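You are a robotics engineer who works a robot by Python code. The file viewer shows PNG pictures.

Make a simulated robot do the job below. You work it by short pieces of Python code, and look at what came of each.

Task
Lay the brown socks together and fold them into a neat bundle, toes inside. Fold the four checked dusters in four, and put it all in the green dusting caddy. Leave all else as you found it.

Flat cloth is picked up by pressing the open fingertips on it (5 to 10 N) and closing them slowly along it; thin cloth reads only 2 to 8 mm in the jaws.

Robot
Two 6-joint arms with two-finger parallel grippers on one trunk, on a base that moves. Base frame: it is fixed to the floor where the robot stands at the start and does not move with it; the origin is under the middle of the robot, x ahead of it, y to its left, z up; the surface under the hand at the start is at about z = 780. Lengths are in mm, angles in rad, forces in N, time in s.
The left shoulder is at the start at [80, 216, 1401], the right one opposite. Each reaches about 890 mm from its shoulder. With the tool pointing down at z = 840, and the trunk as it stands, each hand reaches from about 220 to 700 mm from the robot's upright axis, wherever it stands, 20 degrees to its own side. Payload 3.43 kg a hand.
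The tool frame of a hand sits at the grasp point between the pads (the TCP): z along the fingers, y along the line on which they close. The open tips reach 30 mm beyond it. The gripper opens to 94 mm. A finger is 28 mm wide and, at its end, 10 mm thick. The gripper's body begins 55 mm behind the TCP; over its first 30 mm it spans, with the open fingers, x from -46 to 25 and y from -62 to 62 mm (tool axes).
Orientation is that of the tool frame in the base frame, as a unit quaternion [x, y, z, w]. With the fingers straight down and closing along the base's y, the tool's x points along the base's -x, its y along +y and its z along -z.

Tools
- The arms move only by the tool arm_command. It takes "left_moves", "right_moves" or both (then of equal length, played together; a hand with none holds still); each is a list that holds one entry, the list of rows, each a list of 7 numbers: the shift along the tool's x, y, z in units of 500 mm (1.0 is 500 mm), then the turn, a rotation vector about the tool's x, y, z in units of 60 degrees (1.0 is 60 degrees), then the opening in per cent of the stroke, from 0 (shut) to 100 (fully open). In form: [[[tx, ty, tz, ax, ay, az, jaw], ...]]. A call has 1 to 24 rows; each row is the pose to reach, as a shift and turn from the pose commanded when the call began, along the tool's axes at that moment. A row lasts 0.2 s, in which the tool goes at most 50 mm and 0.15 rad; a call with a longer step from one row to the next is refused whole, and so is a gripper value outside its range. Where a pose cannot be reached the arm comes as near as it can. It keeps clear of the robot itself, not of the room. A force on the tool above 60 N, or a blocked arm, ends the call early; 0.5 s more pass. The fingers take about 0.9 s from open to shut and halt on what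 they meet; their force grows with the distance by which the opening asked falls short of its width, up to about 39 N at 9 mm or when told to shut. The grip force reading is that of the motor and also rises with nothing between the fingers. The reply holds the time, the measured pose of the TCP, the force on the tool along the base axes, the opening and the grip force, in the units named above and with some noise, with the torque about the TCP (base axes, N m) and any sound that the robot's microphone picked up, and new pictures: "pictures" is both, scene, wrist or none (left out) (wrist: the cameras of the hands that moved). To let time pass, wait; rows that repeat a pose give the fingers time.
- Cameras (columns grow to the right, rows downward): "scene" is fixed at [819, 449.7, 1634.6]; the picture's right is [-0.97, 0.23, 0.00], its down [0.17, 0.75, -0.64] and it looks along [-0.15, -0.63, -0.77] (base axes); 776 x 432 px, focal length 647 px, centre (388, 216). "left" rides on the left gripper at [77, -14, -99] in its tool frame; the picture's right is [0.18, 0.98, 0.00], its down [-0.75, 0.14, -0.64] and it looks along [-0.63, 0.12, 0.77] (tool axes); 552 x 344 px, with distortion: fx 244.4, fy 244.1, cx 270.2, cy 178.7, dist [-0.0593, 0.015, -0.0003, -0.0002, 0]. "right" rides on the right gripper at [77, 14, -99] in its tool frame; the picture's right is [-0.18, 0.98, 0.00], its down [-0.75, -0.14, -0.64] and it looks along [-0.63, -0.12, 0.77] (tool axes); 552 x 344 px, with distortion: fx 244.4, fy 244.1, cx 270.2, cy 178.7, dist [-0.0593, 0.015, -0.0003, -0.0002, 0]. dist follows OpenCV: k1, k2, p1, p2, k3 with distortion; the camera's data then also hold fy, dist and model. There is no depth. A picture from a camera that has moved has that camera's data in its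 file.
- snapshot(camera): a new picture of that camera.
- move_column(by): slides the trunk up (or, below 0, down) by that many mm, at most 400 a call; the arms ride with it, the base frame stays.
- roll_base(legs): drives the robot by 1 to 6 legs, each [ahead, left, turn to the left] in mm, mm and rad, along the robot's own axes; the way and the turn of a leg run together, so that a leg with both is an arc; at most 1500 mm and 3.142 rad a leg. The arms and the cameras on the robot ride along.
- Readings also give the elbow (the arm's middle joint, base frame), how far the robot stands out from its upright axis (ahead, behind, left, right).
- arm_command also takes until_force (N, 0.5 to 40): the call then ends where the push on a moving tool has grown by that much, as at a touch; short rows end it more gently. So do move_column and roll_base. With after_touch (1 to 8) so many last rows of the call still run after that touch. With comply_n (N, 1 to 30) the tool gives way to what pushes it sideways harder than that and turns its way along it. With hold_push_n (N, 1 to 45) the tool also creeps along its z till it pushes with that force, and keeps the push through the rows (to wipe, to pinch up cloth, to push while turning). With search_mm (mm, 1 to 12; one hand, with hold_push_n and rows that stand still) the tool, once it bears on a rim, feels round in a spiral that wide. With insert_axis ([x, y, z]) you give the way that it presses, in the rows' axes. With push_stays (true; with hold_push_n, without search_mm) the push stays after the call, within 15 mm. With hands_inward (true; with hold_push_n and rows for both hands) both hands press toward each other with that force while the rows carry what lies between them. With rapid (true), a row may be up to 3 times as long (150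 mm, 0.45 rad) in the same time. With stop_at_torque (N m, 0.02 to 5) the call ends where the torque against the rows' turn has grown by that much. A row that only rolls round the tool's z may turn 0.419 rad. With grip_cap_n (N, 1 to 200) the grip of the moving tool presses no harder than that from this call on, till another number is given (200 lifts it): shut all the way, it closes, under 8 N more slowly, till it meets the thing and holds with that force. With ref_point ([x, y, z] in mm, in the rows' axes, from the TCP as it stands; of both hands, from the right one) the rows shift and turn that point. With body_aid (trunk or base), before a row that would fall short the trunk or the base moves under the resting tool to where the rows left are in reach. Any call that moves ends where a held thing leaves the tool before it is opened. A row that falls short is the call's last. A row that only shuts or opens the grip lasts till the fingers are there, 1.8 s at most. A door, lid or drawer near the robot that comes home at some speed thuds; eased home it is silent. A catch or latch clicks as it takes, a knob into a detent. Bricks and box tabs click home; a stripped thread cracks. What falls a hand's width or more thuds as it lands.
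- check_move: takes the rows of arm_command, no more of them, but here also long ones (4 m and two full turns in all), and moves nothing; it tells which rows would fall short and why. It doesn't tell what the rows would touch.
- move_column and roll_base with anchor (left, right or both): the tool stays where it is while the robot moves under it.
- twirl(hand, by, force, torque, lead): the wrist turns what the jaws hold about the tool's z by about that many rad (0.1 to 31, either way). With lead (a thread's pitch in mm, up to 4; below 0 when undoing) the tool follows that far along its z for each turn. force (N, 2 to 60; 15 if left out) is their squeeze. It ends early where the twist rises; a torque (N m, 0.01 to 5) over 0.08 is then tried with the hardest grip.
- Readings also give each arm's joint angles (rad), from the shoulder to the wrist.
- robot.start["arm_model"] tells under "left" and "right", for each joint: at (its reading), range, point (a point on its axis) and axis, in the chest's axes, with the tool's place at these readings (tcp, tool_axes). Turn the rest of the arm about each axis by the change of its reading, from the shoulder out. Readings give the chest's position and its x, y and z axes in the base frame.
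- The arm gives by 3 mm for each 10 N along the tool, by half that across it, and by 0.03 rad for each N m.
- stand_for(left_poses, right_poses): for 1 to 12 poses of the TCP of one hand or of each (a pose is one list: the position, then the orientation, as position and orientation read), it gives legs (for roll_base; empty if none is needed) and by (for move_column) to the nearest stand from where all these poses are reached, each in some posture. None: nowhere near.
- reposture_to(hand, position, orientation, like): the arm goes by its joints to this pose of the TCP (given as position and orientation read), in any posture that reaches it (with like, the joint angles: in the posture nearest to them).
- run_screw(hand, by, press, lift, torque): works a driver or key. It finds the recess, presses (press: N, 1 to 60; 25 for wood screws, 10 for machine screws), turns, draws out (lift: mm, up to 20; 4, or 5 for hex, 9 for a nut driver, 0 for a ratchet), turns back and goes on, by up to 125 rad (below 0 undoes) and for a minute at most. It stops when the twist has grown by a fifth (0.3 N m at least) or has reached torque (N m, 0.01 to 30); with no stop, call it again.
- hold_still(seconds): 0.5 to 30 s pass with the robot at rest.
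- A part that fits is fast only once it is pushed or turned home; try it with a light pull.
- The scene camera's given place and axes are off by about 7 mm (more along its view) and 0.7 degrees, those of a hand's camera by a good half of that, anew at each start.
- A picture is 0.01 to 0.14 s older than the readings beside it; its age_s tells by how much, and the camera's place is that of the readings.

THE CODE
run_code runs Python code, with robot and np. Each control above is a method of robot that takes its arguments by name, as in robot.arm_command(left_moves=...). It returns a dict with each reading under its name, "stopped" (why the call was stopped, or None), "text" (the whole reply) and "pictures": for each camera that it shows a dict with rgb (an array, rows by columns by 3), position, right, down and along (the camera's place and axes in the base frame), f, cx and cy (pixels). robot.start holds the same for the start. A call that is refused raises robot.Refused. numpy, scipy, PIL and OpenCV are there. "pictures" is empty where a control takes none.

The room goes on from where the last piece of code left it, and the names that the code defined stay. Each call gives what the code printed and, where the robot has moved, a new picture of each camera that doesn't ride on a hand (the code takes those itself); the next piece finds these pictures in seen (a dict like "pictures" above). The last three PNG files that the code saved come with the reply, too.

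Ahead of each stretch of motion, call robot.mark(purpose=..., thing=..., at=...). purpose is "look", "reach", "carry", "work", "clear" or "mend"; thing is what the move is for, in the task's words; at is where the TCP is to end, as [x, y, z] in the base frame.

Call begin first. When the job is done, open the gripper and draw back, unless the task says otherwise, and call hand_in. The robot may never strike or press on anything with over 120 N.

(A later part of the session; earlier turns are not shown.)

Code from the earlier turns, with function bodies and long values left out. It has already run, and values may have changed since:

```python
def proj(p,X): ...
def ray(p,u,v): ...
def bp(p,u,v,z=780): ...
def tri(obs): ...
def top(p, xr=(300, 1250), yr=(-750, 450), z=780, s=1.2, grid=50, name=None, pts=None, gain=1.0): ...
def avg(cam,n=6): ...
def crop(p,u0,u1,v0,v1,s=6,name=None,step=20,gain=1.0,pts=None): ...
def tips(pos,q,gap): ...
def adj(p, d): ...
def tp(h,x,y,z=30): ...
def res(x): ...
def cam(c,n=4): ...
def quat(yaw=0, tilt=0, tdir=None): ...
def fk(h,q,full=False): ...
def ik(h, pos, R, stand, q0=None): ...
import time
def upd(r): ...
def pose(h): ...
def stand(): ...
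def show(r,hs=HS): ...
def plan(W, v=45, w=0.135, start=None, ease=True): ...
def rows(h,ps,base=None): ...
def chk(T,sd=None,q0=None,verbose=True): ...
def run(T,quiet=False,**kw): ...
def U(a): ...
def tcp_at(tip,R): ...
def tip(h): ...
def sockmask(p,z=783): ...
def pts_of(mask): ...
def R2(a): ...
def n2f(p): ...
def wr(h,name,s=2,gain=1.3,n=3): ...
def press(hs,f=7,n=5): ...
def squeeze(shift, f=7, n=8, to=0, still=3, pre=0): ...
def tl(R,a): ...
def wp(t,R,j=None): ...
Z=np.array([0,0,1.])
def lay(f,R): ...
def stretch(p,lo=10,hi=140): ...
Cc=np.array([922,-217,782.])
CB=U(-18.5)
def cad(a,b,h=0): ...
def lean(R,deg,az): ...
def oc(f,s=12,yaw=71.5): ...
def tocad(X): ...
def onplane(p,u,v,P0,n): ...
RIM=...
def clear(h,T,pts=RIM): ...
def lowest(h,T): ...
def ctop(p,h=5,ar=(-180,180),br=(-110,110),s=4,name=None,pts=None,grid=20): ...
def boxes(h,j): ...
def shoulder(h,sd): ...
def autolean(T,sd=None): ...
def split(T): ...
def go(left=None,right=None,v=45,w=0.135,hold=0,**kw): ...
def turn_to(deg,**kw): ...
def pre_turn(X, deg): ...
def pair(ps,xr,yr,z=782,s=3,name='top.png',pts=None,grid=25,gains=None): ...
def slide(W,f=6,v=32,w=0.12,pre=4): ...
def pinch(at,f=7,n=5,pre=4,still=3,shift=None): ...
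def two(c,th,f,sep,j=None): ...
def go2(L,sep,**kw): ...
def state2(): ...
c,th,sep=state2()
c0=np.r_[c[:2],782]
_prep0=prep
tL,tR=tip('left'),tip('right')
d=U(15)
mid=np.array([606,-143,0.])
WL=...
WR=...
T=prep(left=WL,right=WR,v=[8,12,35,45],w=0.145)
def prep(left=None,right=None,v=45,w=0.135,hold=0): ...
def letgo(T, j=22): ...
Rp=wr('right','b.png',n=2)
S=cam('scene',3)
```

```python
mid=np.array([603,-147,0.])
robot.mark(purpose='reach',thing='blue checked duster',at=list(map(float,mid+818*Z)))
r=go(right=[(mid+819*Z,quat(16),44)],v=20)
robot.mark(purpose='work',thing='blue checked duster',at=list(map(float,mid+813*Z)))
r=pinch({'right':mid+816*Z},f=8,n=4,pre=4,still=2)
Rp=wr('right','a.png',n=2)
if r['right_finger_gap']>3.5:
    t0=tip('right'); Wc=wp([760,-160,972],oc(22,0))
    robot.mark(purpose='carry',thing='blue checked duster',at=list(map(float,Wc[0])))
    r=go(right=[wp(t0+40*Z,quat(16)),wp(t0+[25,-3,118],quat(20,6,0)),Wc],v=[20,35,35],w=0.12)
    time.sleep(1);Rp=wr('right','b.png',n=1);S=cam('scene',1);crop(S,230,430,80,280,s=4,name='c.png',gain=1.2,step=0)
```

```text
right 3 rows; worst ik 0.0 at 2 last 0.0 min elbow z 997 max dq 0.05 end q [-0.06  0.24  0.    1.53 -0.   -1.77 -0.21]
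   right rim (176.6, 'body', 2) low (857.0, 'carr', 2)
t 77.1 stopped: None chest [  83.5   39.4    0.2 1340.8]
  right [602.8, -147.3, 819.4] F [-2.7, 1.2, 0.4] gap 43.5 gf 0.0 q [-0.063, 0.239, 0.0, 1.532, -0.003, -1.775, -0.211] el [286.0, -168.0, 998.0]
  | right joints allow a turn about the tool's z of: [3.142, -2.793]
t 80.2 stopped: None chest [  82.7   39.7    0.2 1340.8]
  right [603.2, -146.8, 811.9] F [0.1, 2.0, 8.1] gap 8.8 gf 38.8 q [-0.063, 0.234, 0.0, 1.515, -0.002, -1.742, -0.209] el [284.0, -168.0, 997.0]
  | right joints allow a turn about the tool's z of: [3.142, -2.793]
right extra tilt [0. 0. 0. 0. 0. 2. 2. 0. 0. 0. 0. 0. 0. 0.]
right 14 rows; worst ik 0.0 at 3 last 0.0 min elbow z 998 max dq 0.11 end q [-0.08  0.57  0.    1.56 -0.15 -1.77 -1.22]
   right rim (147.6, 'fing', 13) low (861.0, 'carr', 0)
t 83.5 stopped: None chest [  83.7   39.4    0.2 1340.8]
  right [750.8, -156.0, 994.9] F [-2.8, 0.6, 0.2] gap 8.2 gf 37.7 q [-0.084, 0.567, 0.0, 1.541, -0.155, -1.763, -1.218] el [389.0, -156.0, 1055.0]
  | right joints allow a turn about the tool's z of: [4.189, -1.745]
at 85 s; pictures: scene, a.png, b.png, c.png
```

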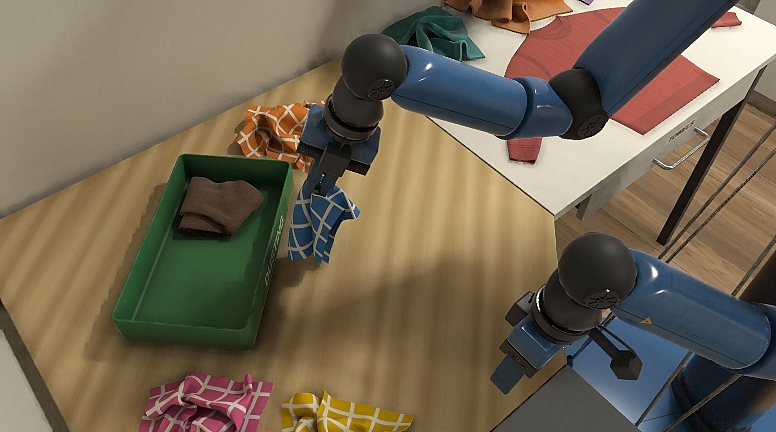

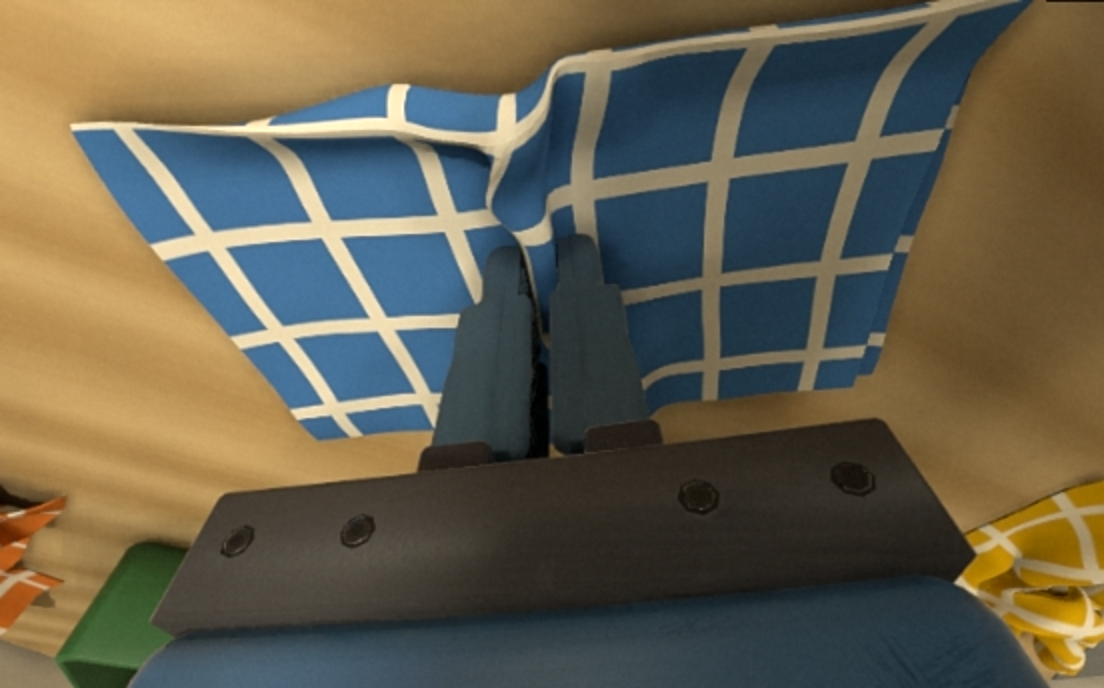

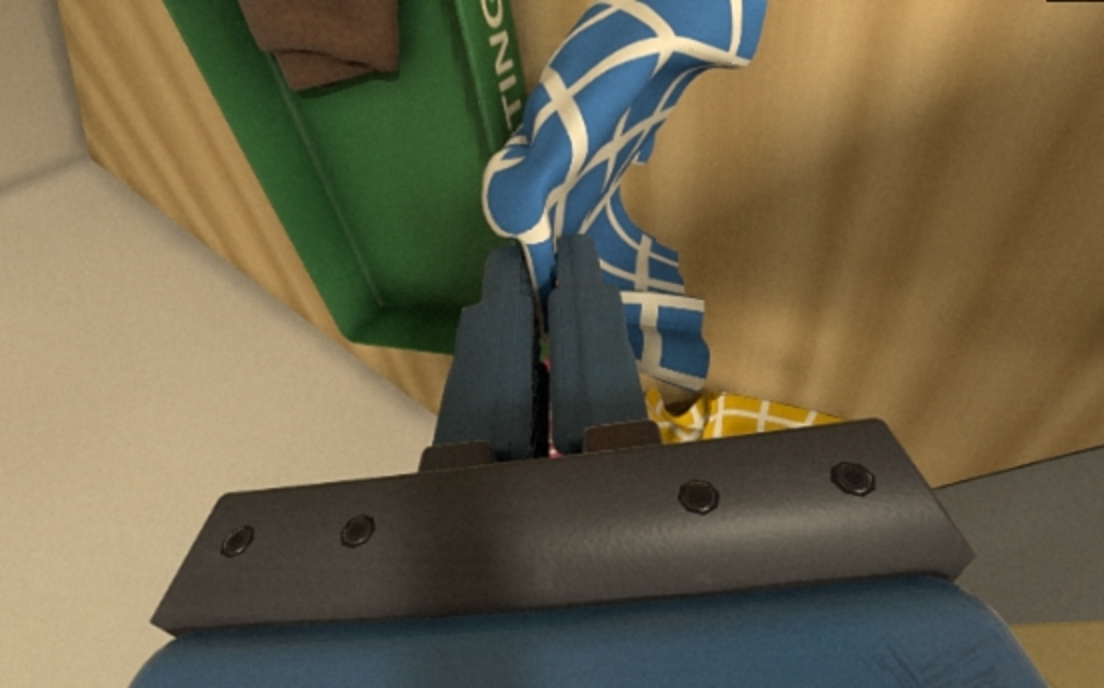

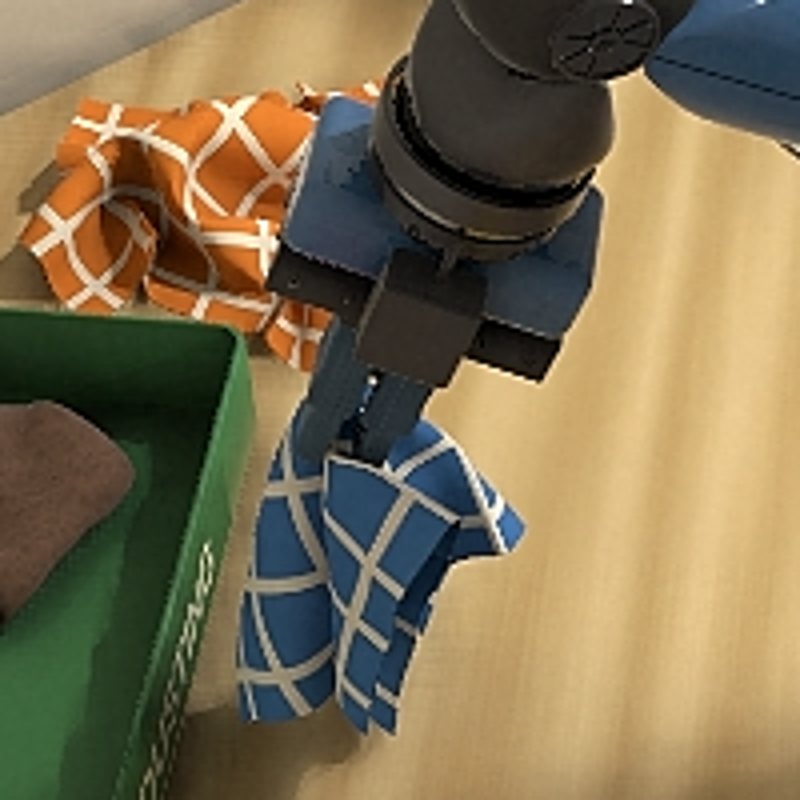

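```python
Rp=wr('right','b.png',n=3);S=cam('scene',4);crop(S,265,385,160,280,s=8,name='c.png',gain=1.4,step=0);Lp=wr('left','a.png',n=3)
```

```text
at 86 s; pictures: b.png, c.png, a.png
```

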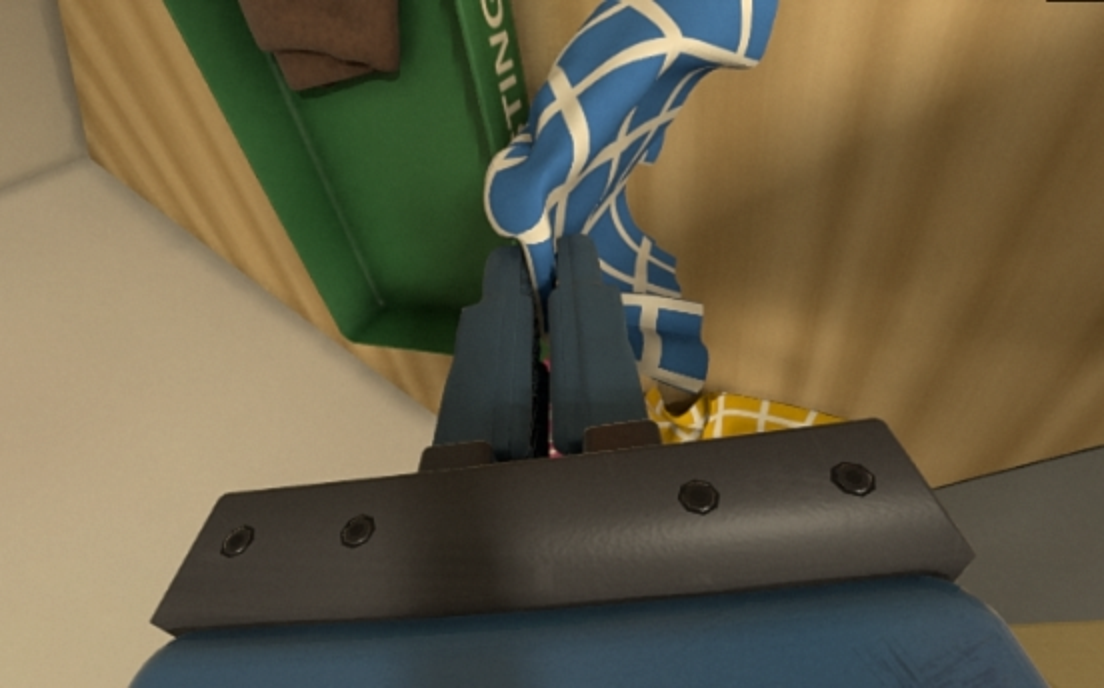

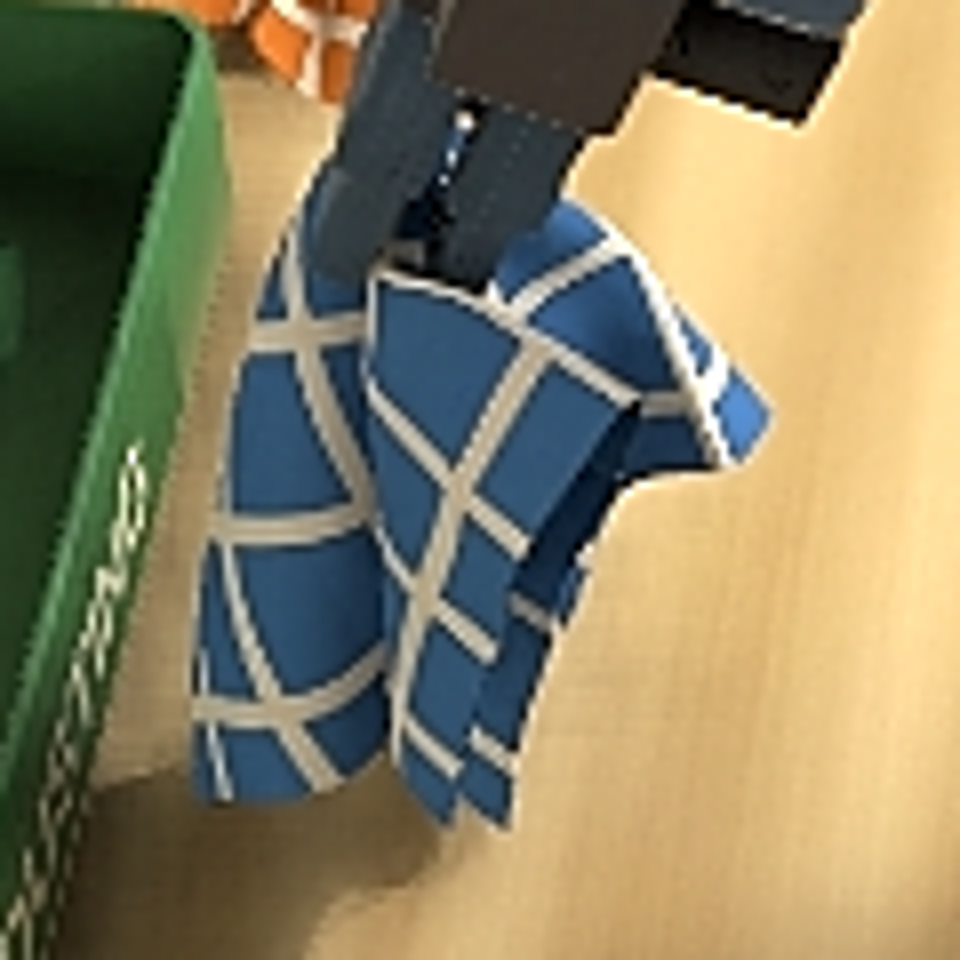

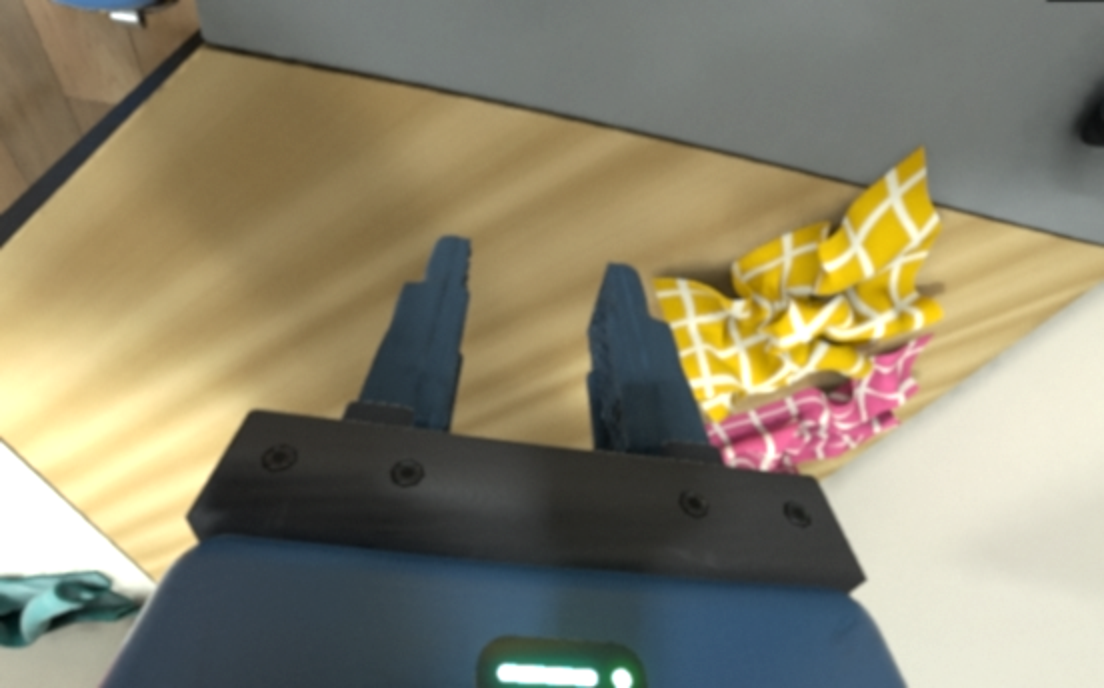

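```python
robot.mark(purpose='carry',thing='blue checked duster',at=list(map(float,tcp_at(cad(82,-38,14),oc(32,0)))))
turn_to(28,anchor='right')
def laycad(ac,h0,R=lambda f:oc(f,0),b1=-38,bt=62,hh=128):
    return [wp(cad(ac-10,-60,195),R(26)),wp(cad(ac,bt-22,max(h0+hh+35,175)),R(36)),wp(cad(ac,bt,h0+hh),R(42)),wp(cad(ac,bt-14,h0+100),R(42)),wp(cad(ac,15,h0+58),R(40)),wp(cad(ac,-20,h0+26),R(36)),wp(cad(ac,b1,h0+15),R(32))]
W=laycad(82,0)
r=go(right=W,v=[35,35,22,16,16,16,12],w=0.1)
Rp=wr('right','b.png',n=2);S=cam('scene',3);crop(S,100,310,190,365,s=5,name='c.png',gain=1.4,step=0)
```

```text
t 90.2 stopped: None chest [  83.7   39.3   28.  1340.8]
  left [457.2, 340.8, 910.4] F [0.2, -0.9, -1.0] gap 41.1 gf 0.0 q [-0.314, 0.103, 0.0, 1.991, -0.012, -1.883, -0.744] el [126.0, 280.0, 984.0]
  right [751.2, -155.6, 994.8] F [-0.2, 0.4, -0.9] gap 8.2 gf 38.0 q [0.532, 0.344, 0.0, 1.918, -0.11, -1.901, -1.353] el [412.0, -120.0, 1012.0]
right 20 rows; worst ik 0.0 at 12 last 0.0 min elbow z 1019 max dq 0.18 end q [ 0.44  0.56  0.    0.94 -0.23 -0.99 -1.12]
   right rim (-2.1, 'carr', 19) low (836.2, 'body', 19)
Traceback (most recent call last):
  File "code44", line 7, in <module>
    r=go(right=W,v=[35,35,22,16,16,16,12],w=0.1)
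  File "code31", line 43, in go
    def go(left=None,right=None,v=45,w=0.135,hold=0,**kw): return run(prep(left,right,v,w,hold),**kw)
                                                                      ~~~~^^^^^^^^^^^^^^^^^^^^^
  File "code41", line 3, in prep
    T=_prep0(left,right,v,w,hold)
  File "code31", line 41, in prep
    if not ok: raise RuntimeError('path refused by my check')
               ^^^^^^^^^^^^^^^^^^^^^^^^^^^^^^^^^^^^^^^^^^^^^^
RuntimeError: path refused by my check
at 90 s; pictures: scene
```

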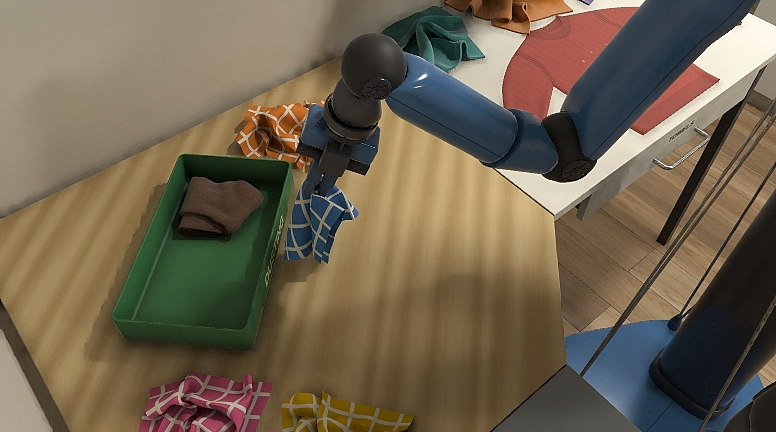

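```python
for b1,h,f in[(-28,18,26),(-32,22,26),(-28,18,30),(-25,18,30)]: print(b1,h,f,clear('right',[wp(cad(82,b1,h),oc(f,0),22)]))
def laycad(ac,h0,R=lambda f:oc(f,0),b1=-28,bt=62,hh=128,he=19,fe=26):
    return [wp(cad(ac-10,-60,195),R(26)),wp(cad(ac,bt-22,max(h0+hh+35,175)),R(36)),wp(cad(ac,bt,h0+hh),R(42)),wp(cad(ac,bt-14,h0+102),R(42)),wp(cad(ac,15,h0+66),R(38)),wp(cad(ac,b1+12,h0+34),R(fe+4)),wp(cad(ac,b1,h0+he),R(fe))]
W=laycad(82,0)
r=go(right=W,v=[35,35,22,16,16,16,12],w=0.1)
Rp=wr('right','b.png',n=2);S=cam('scene',3);crop(S,100,310,190,365,s=5,name='c.png',gain=1.4,step=0)
```

```text
-28 18 26 (3.9, 'carr', 0)
-32 22 26 (4.9, 'carr', 0)
-28 18 30 (-1.0, 'carr', 0)
-25 18 30 (1.6, 'carr', 0)
right 19 rows; worst ik 0.0 at 3 last 0.0 min elbow z 1019 max dq 0.18 end q [ 0.46  0.68  0.    0.79 -0.18 -1.04 -1.16]
   right rim (15.4, 'carr', 18) low (850.2, 'body', 18)
t 96.2 stopped: None chest [  83.6   39.5   28.  1340.8]
  right [908.7, -126.1, 827.8] F [-0.5, 0.2, -0.5] gap 8.2 gf 38.6 q [0.461, 0.679, 0.0, 0.787, -0.178, -1.045, -1.164] el [512.0, -106.0, 1082.0]
  | right joints allow a turn about the tool's z of: [4.189, -1.745]
at 96 s; pictures: scene, b.png, c.png
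```

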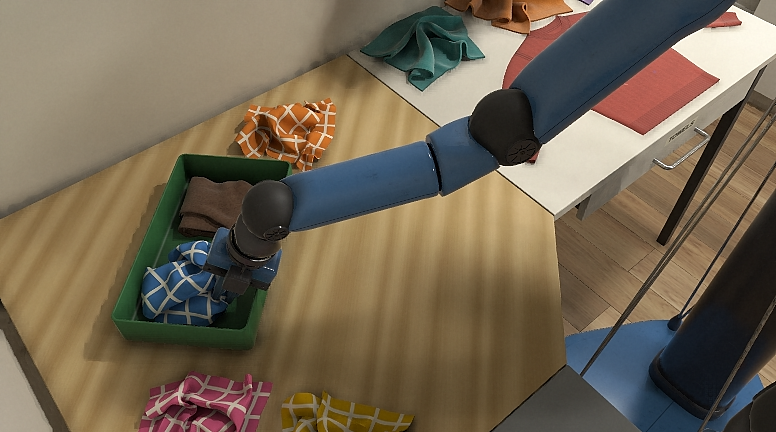

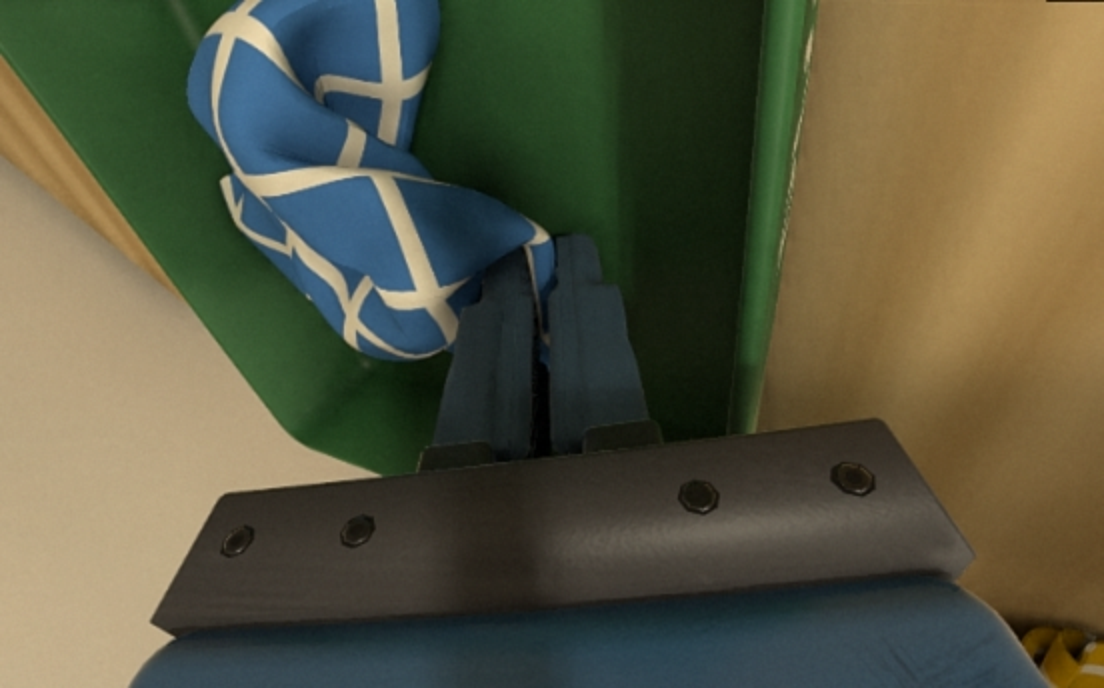

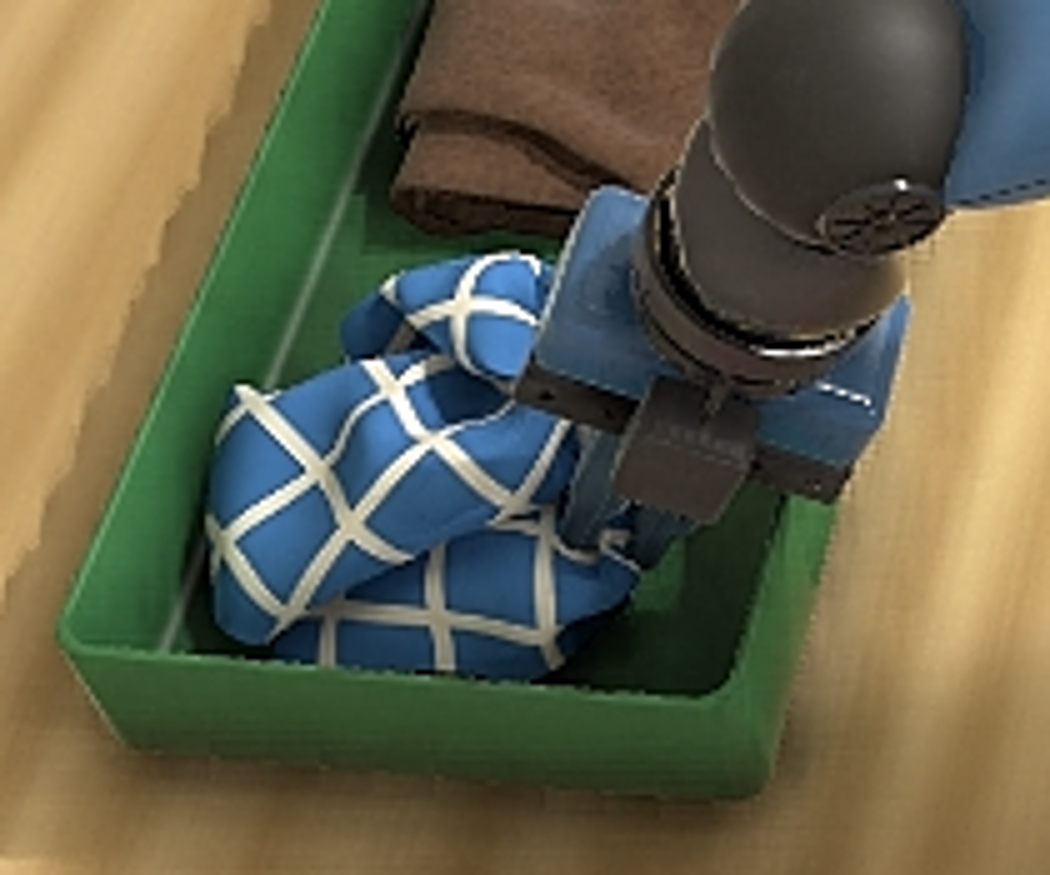

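```python
def two(c,th,f,sep,j=None,sp=0):
    c=np.array(c,float)
    return wp(c+sep/2*U(th+90),lean(lean(quat(th-90),sp,th-90),f,th),j),wp(c-sep/2*U(th+90),lean(lean(quat(th+90),sp,th+90),f,th),j)
QL=[-0.5,0.7,0,1.0,0,-1.2,-1.2];QR=[0.1,0.7,0,1.0,0,-1.2,-1.3]
for hd in(-8,-14):
  for zc in(1340,1280):
    for pull in(70,100,130):
        sd=(84,40,hd,zc); out=[]
        for b,h,f in[(58,110,45),(15,66,38),(-28,20,28)]:
            w=two(cad(72,b-pull,h),-18.5,f,88,sp=10)
            for hh,ww,q0 in(('left',w[0],QL),('right',w[1],QR)):
                e,q,el=ik(hh,ww[0],ww[1],sd,q0); out.append('%.0f/%.2f'%(e,q[3]))
        print(hd,zc,pull,out)
```

```text
-8 1340 70 ['35/0.22', '0/0.41', '26/0.22', '0/0.57', '27/0.22', '0/0.50']
-8 1340 100 ['10/0.22', '0/0.80', '1/0.22', '0/0.87', '4/0.22', '0/0.82']
-8 1340 130 ['0/0.66', '0/1.02', '0/0.76', '0/1.06', '0/0.72', '0/1.02']
-8 1280 70 ['15/0.22', '0/0.77', '4/0.22', '0/0.87', '4/0.22', '0/0.85']
-8 1280 100 ['0/0.60', '0/1.01', '0/0.74', '0/1.08', '0/0.73', '0/1.06']
-8 1280 130 ['0/0.91', '0/1.19', '0/1.00', '0/1.24', '0/0.98', '0/1.22']
-14 1340 70 ['15/0.22', '17/0.22', '6/0.22', '10/0.22', '9/0.22', '13/0.22']
-14 1340 100 ['0/0.58', '0/0.51', '0/0.70', '0/0.63', '0/0.65', '0/0.57']
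-14 1340 130 ['0/0.89', '0/0.84', '0/0.96', '0/0.90', '0/0.92', '0/0.85']
-14 1280 70 ['0/0.49', '0/0.43', '0/0.68', '0/0.62', '0/0.66', '0/0.60']
-14 1280 100 ['0/0.86', '0/0.81', '0/0.95', '0/0.91', '0/0.94', '0/0.89']
-14 1280 130 ['0/1.08', '0/1.04', '0/1.15', '0/1.10', '0/1.14', '0/1.08']
at 96 s; pictures: none, as the robot has not moved
```

```python
Wm=wp([735,-15,917],lean(lean(quat(10),14,-80),3,10))
robot.mark(purpose='mend',thing='blue checked duster',at=list(map(float,Wm[0])))
r=go(right=[wp(cad(82,-15,75),oc(26,0)),wp(cad(82,-12,150),oc(26,0)),wp(cad(88,-60,205),oc(22,0,60)),wp([775,-40,975],lean(lean(quat(25),10,-80),16,10)),Wm],v=[25,30,30,30,25],w=0.12)
time.sleep(1.5)
Rp=wr('right','b.png',n=1);S=cam('scene',1);crop(S,260,440,200,380,s=5,name='c.png',gain=1.4,step=0)
```

```text
right extra tilt [0. 0. 0. 0. 0. 0. 0. 0. 0. 0. 0. 0. 0. 2. 4. 4. 4.]
right 17 rows; worst ik 0.0 at 7 last 0.0 min elbow z 1020 max dq 0.14 end q [ 0.16  0.39  0.    1.69 -0.28 -1.98  0.04]
   right rim (27.4, 'body', 0) low (864.0, 'body', 0)
t 100.2 stopped: None chest [  83.4   39.4   28.  1340.8]
  right [730.2, -9.2, 946.8] F [-1.2, 0.5, -1.0] gap 8.5 gf 39.3 q [0.166, 0.389, 0.0, 1.7, -0.279, -1.986, 0.038] el [418.0, -59.0, 1020.0]
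  | right joints allow a turn about the tool's z of: [2.967, -2.967]
at 101 s; pictures: scene, b.png, c.png
```

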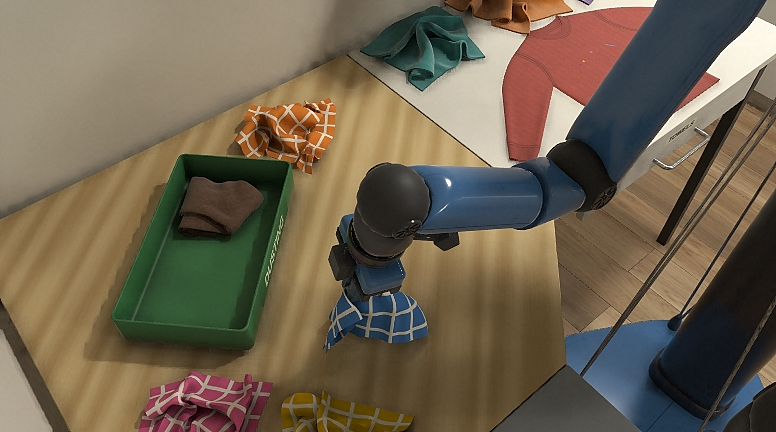

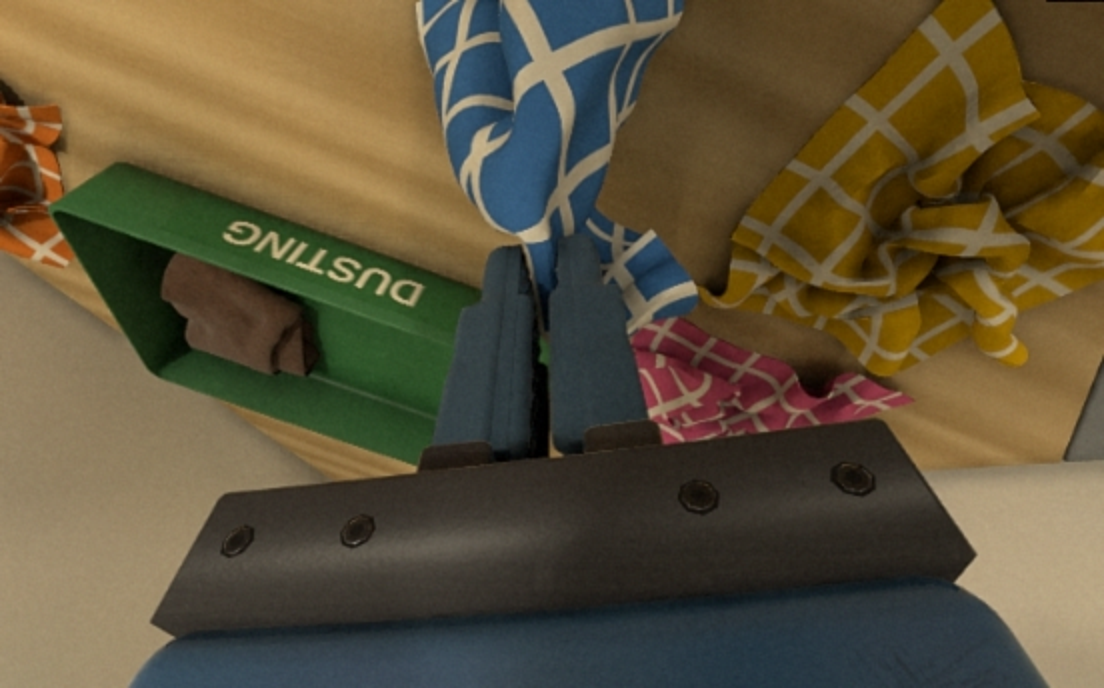

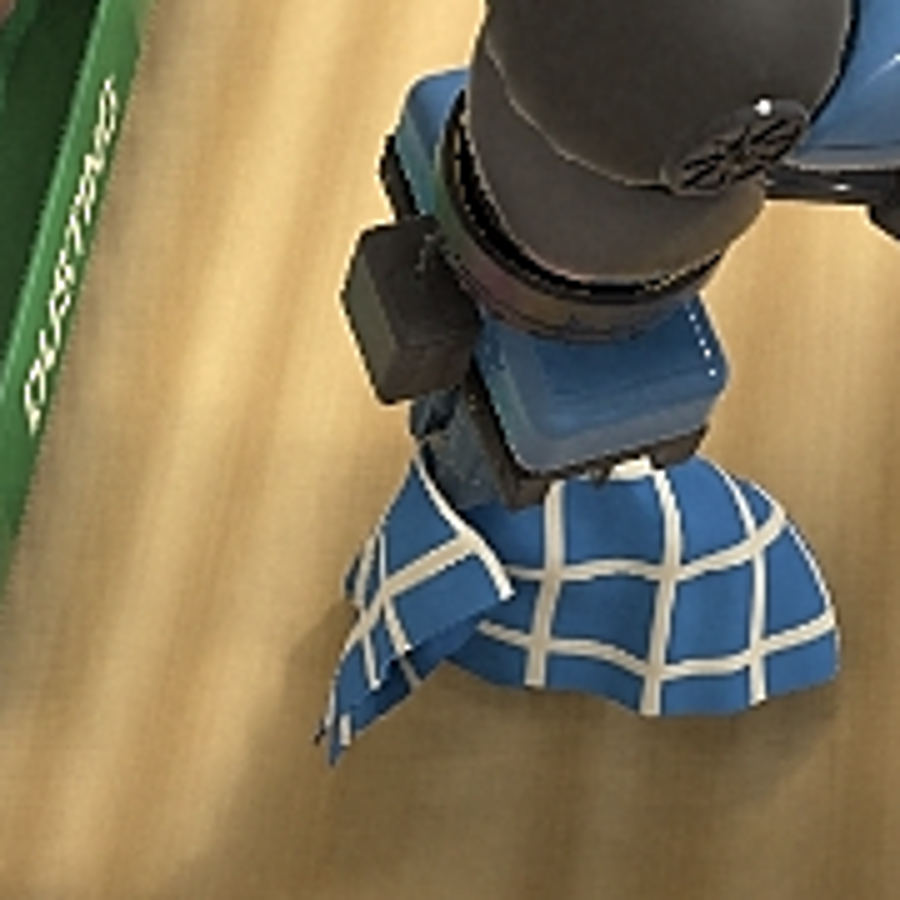

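```python
def Rl(yaw,s): return lean(quat(yaw),s,yaw-90)   # s>0: fingers point along the drag
W=[wp([735,-35,888],lean(Rl(10,12),3,10)),wp([735,-85,845],Rl(8,0)),wp([725,-135,808],Rl(0,-18)),wp([690,-185,797],Rl(-28,-30)),wp([620,-225,795],Rl(-55,-30)),wp([545,-240,793],Rl(-70,-30))]
robot.mark(purpose='mend',thing='blue checked duster',at=list(map(float,W[-1][0])))
r=go(right=W,v=[18,20,20,25,28,28],w=0.12)
Rp=wr('right','b.png',n=1);S=cam('scene',2);crop(S,330,530,130,310,s=5,name='c.png',gain=1.4,step=0)
```

```text
right 22 rows; worst ik 0.0 at 20 last 0.0 min elbow z 977 max dq 0.09 end q [ 1.24 -0.31  0.    2.03  0.46 -1.48  0.49]
   right rim (69.0, 'back', 9) low (835.6, 'body', 21)
right hand would fall short: row 21, 22 (row 21: the arm would meet the robot's body; short by 21.0 mm and 0.07 rad; the last pose is in reach with the trunk moved by -150.0 mm; with body_aid the robot looks for a place from which the rows are in reach)
Traceback (most recent call last):
  File "code48", line 5, in <module>
    r=go(right=W,v=[18,20,20,25,28,28],w=0.12)
  File "code31", line 43, in go
    def go(left=None,right=None,v=45,w=0.135,hold=0,**kw): return run(prep(left,right,v,w,hold),**kw)
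                                                                      ~~~~^^^^^^^^^^^^^^^^^^^^^
  File "code41", line 6, in prep
    if 'every row is in reach' not in r['text']: print(r['text']); raise RuntimeError('check_move: falls short')
                                                                   ^^^^^^^^^^^^^^^^^^^^^^^^^^^^^^^^^^^^^^^^^^^^^
RuntimeError: check_move: falls short
at 101 s; pictures: scene
```

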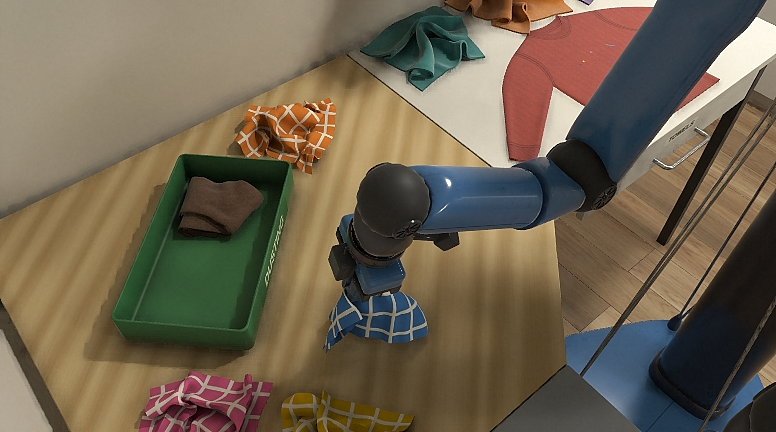

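```python
W=[wp([735,-35,888],lean(Rl(10,12),3,10)),wp([735,-85,845],Rl(8,0)),wp([722,-135,808],Rl(-2,-18)),wp([680,-180,797],Rl(-30,-26)),wp([610,-210,795],Rl(-58,-26))]
robot.mark(purpose='mend',thing='blue checked duster',at=list(map(float,W[-1][0])))
r=go(right=W,v=[18,20,20,25,28],w=0.12)
Rp=wr('right','b.png',n=1);S=cam('scene',2);crop(S,310,510,130,310,s=5,name='c.png',gain=1.4,step=0)
```

```text
right 19 rows; worst ik 0.0 at 9 last 0.0 min elbow z 977 max dq 0.08 end q [ 1.   -0.13  0.    1.91  0.4  -1.55  0.54]
   right rim (72.7, 'back', 9) low (844.2, 'body', 17)
t 105.6 stopped: None chest [  83.7   39.5   28.  1340.8]
  right [598.8, -216.9, 822.4] F [-0.2, 0.5, 0.2] gap 6.5 gf 30.9 q [1.004, -0.131, 0.0, 1.913, 0.394, -1.559, 0.539] el [246.0, -108.0, 977.0]
  | right joints allow a turn about the tool's z of: [2.443, -3.491]
at 106 s; pictures: scene, b.png, c.png
```

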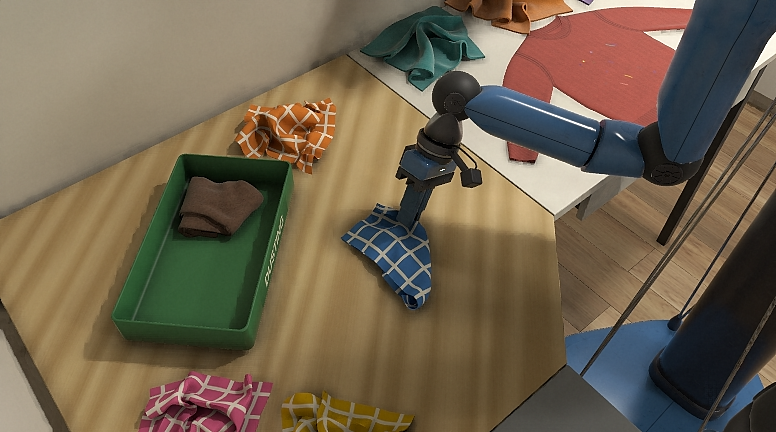

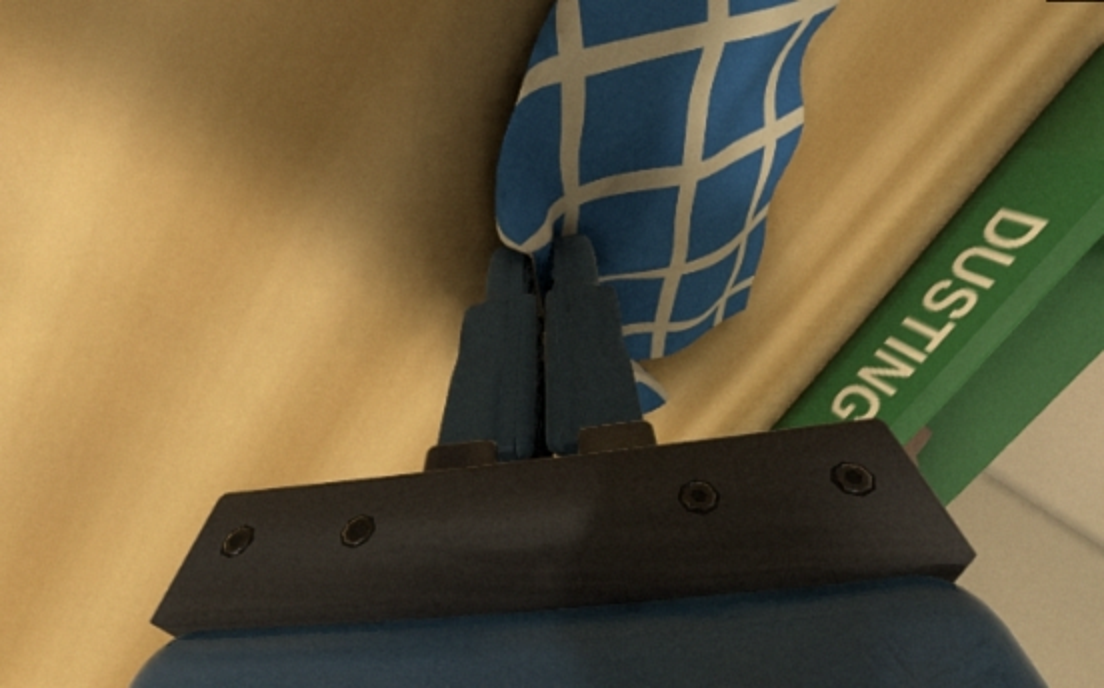

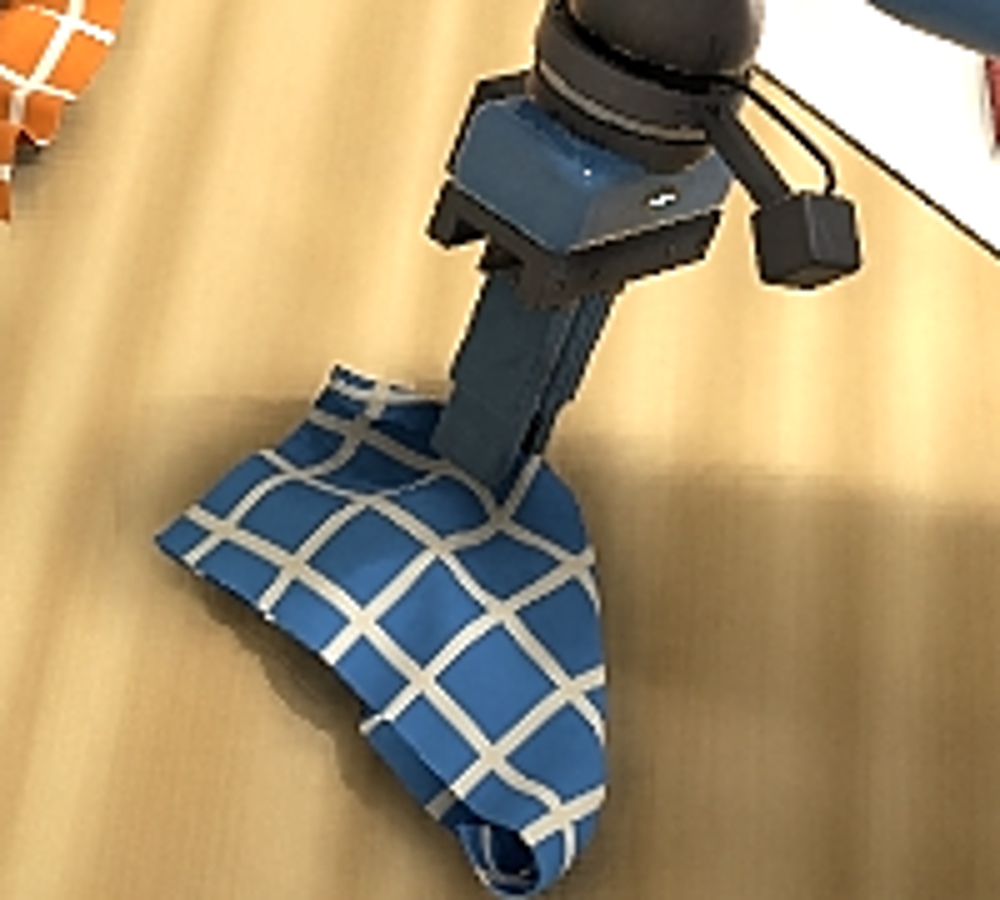

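```python
t0=tip('right'); d=U(32)
W=[wp(t0-10*d+10*Z,Rl(-58,-22),26),wp(t0-14*d+55*Z,Rl(-62,-10),30),wp(cad(0,-150,105),quat(-100,0),32),wp(cad(0,-94,78),quat(-108.5),32)]
robot.mark(purpose='reach',thing='green dusting caddy',at=list(map(float,W[-1][0])))
r=run(letgo(prep(right=W,v=[10,30,45,30]),26))
Rp=wr('right','b.png',n=2);S=cam('scene',3);crop(S,310,510,160,340,s=5,name='c.png',gain=1.4,step=20);ctop(Rp,62,ar=(-100,100),br=(-150,-30),name='a.png');
```

```text
right 12 rows; worst ik 0.0 at 4 last 0.0 min elbow z 977 max dq 0.19 end q [ 0.62  0.7   0.    1.   -0.   -1.71  1.77]
   right rim (16.0, 'fing', 11) low (846.6, 'carr', 0)
t 108.9 stopped: None chest [  83.7   39.6   28.  1340.8]
  right [833.2, -185.7, 890.0] F [-1.2, 0.6, 0.2] gap 32.6 gf 0.0 q [0.613, 0.703, 0.0, 1.005, -0.002, -1.709, 1.77] el [516.0, -146.0, 1088.0]
  | right joints allow a turn about the tool's z of: [1.222, -4.712]
at 109 s; pictures: scene, b.png, c.png, a.png
```

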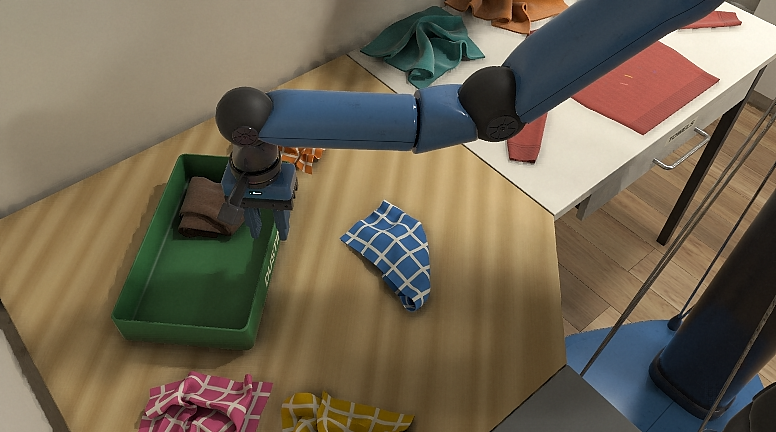

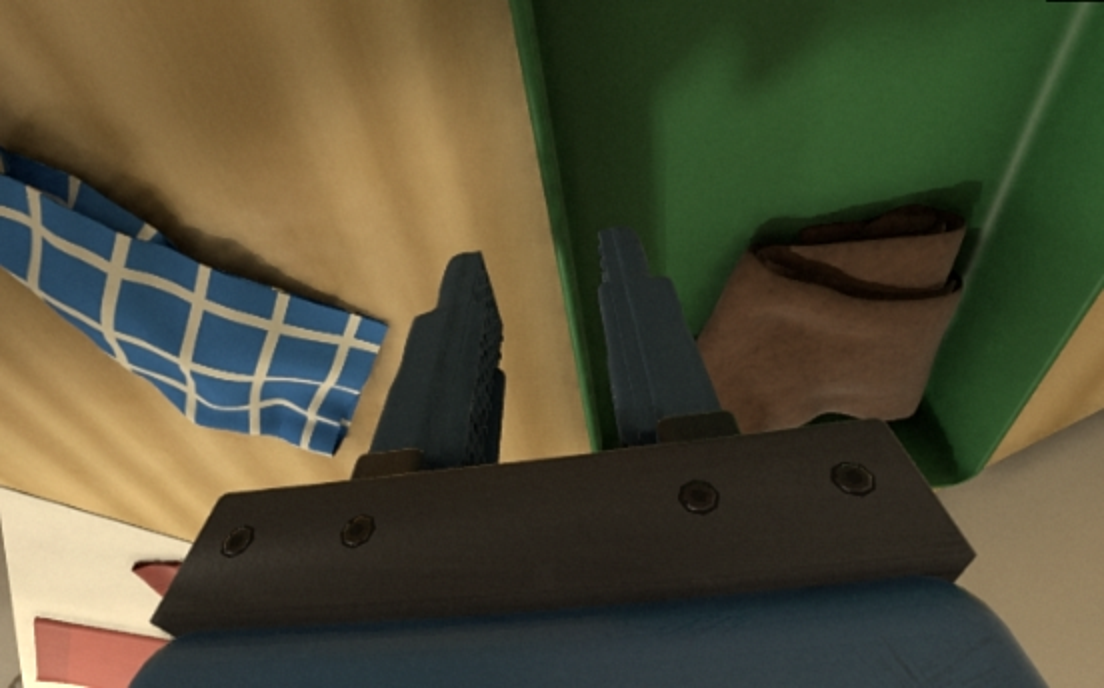

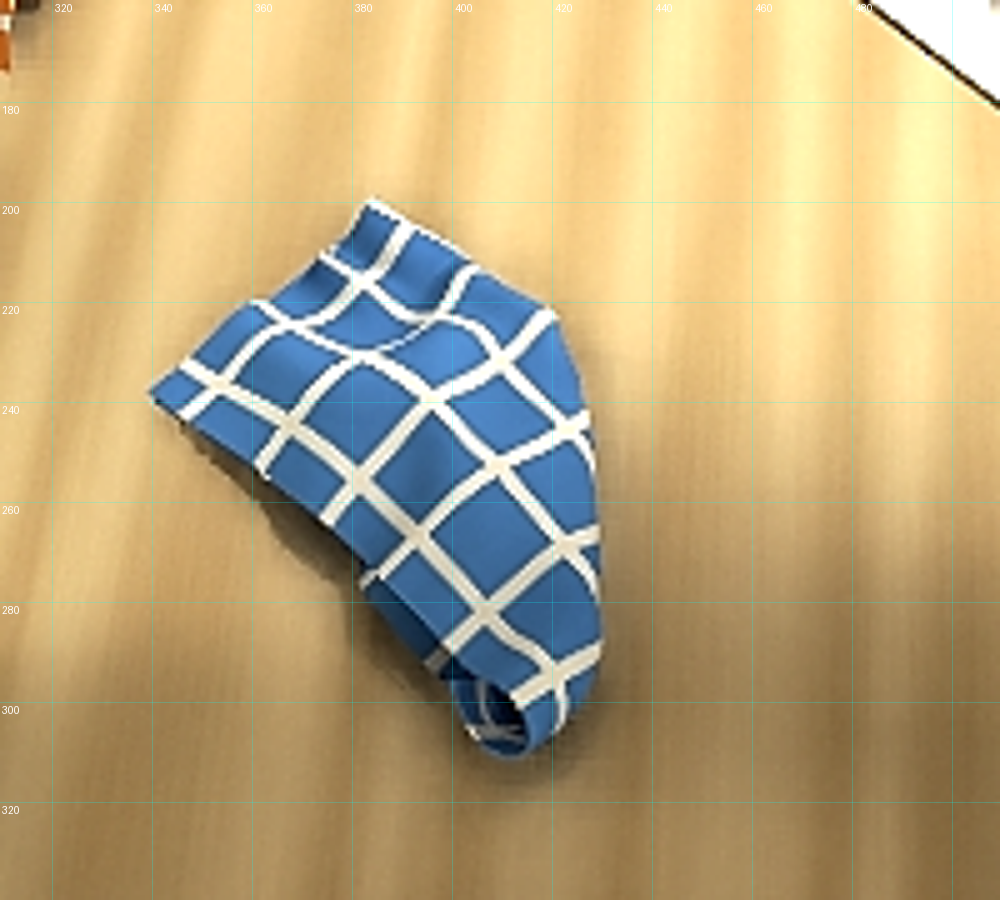

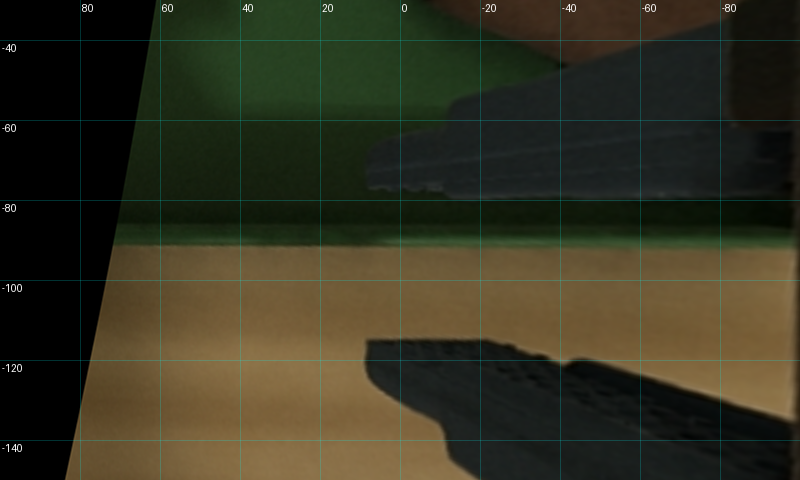

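```python
Cc0=Cc.copy(); RIM0=RIM.copy(); Rg=quat(-108.5)
robot.mark(purpose='reach',thing='green dusting caddy',at=list(map(float,tcp_at(cad(0,-90.5,32),Rg))))
r=run(plan({'right':[wp(cad(0,-90.5,66),Rg,24),wp(cad(0,-90.5,32),Rg,20)]},v=20))
p,R=pose('right')
r=run({'right':[(p,R,0)]*2},grip_cap_n=15)
if 0.8<r['right_finger_gap']<8:
    p,R=pose('right')
    robot.mark(purpose='carry',thing='green dusting caddy',at=list(map(float,p-85*CB)))
    r=run(plan({'right':[(p-85*CB,R,0)]},v=14))
S=cam('scene',3)
```

```text
t 110.1 stopped: None chest [  83.6   39.5   28.  1340.8]
  right [836.1, -189.2, 843.3] F [-1.5, 0.6, 0.4] gap 20.1 gf 0.0 q [0.621, 0.73, 0.0, 0.81, 0.007, -1.539, 1.752] el [522.0, -149.0, 1096.0]
  | right joints allow a turn about the tool's z of: [1.222, -4.712]
t 111.5 stopped: None chest [  83.7   39.4   28.  1340.8]
  right [836.3, -189.1, 844.9] F [1.9, -0.7, 3.2] gap 3.7 gf 39.1 q [0.62, 0.73, 0.0, 0.815, 0.005, -1.545, 1.763] el [522.0, -149.0, 1095.0]
  | right joints allow a turn about the tool's z of: [1.222, -4.712]
t 113.4 stopped: None chest [  83.5   39.5   28.  1340.8]
  right [755.6, -162.5, 844.7] F [1.5, -1.0, 4.1] gap 4.1 gf 16.4 q [0.588, 0.426, 0.0, 1.335, 0.003, -1.759, 1.789] el [438.0, -131.0, 1026.0]
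  | right joints allow a turn about the tool's z of: [1.222, -4.712]
at 114 s; pictures: scene
```

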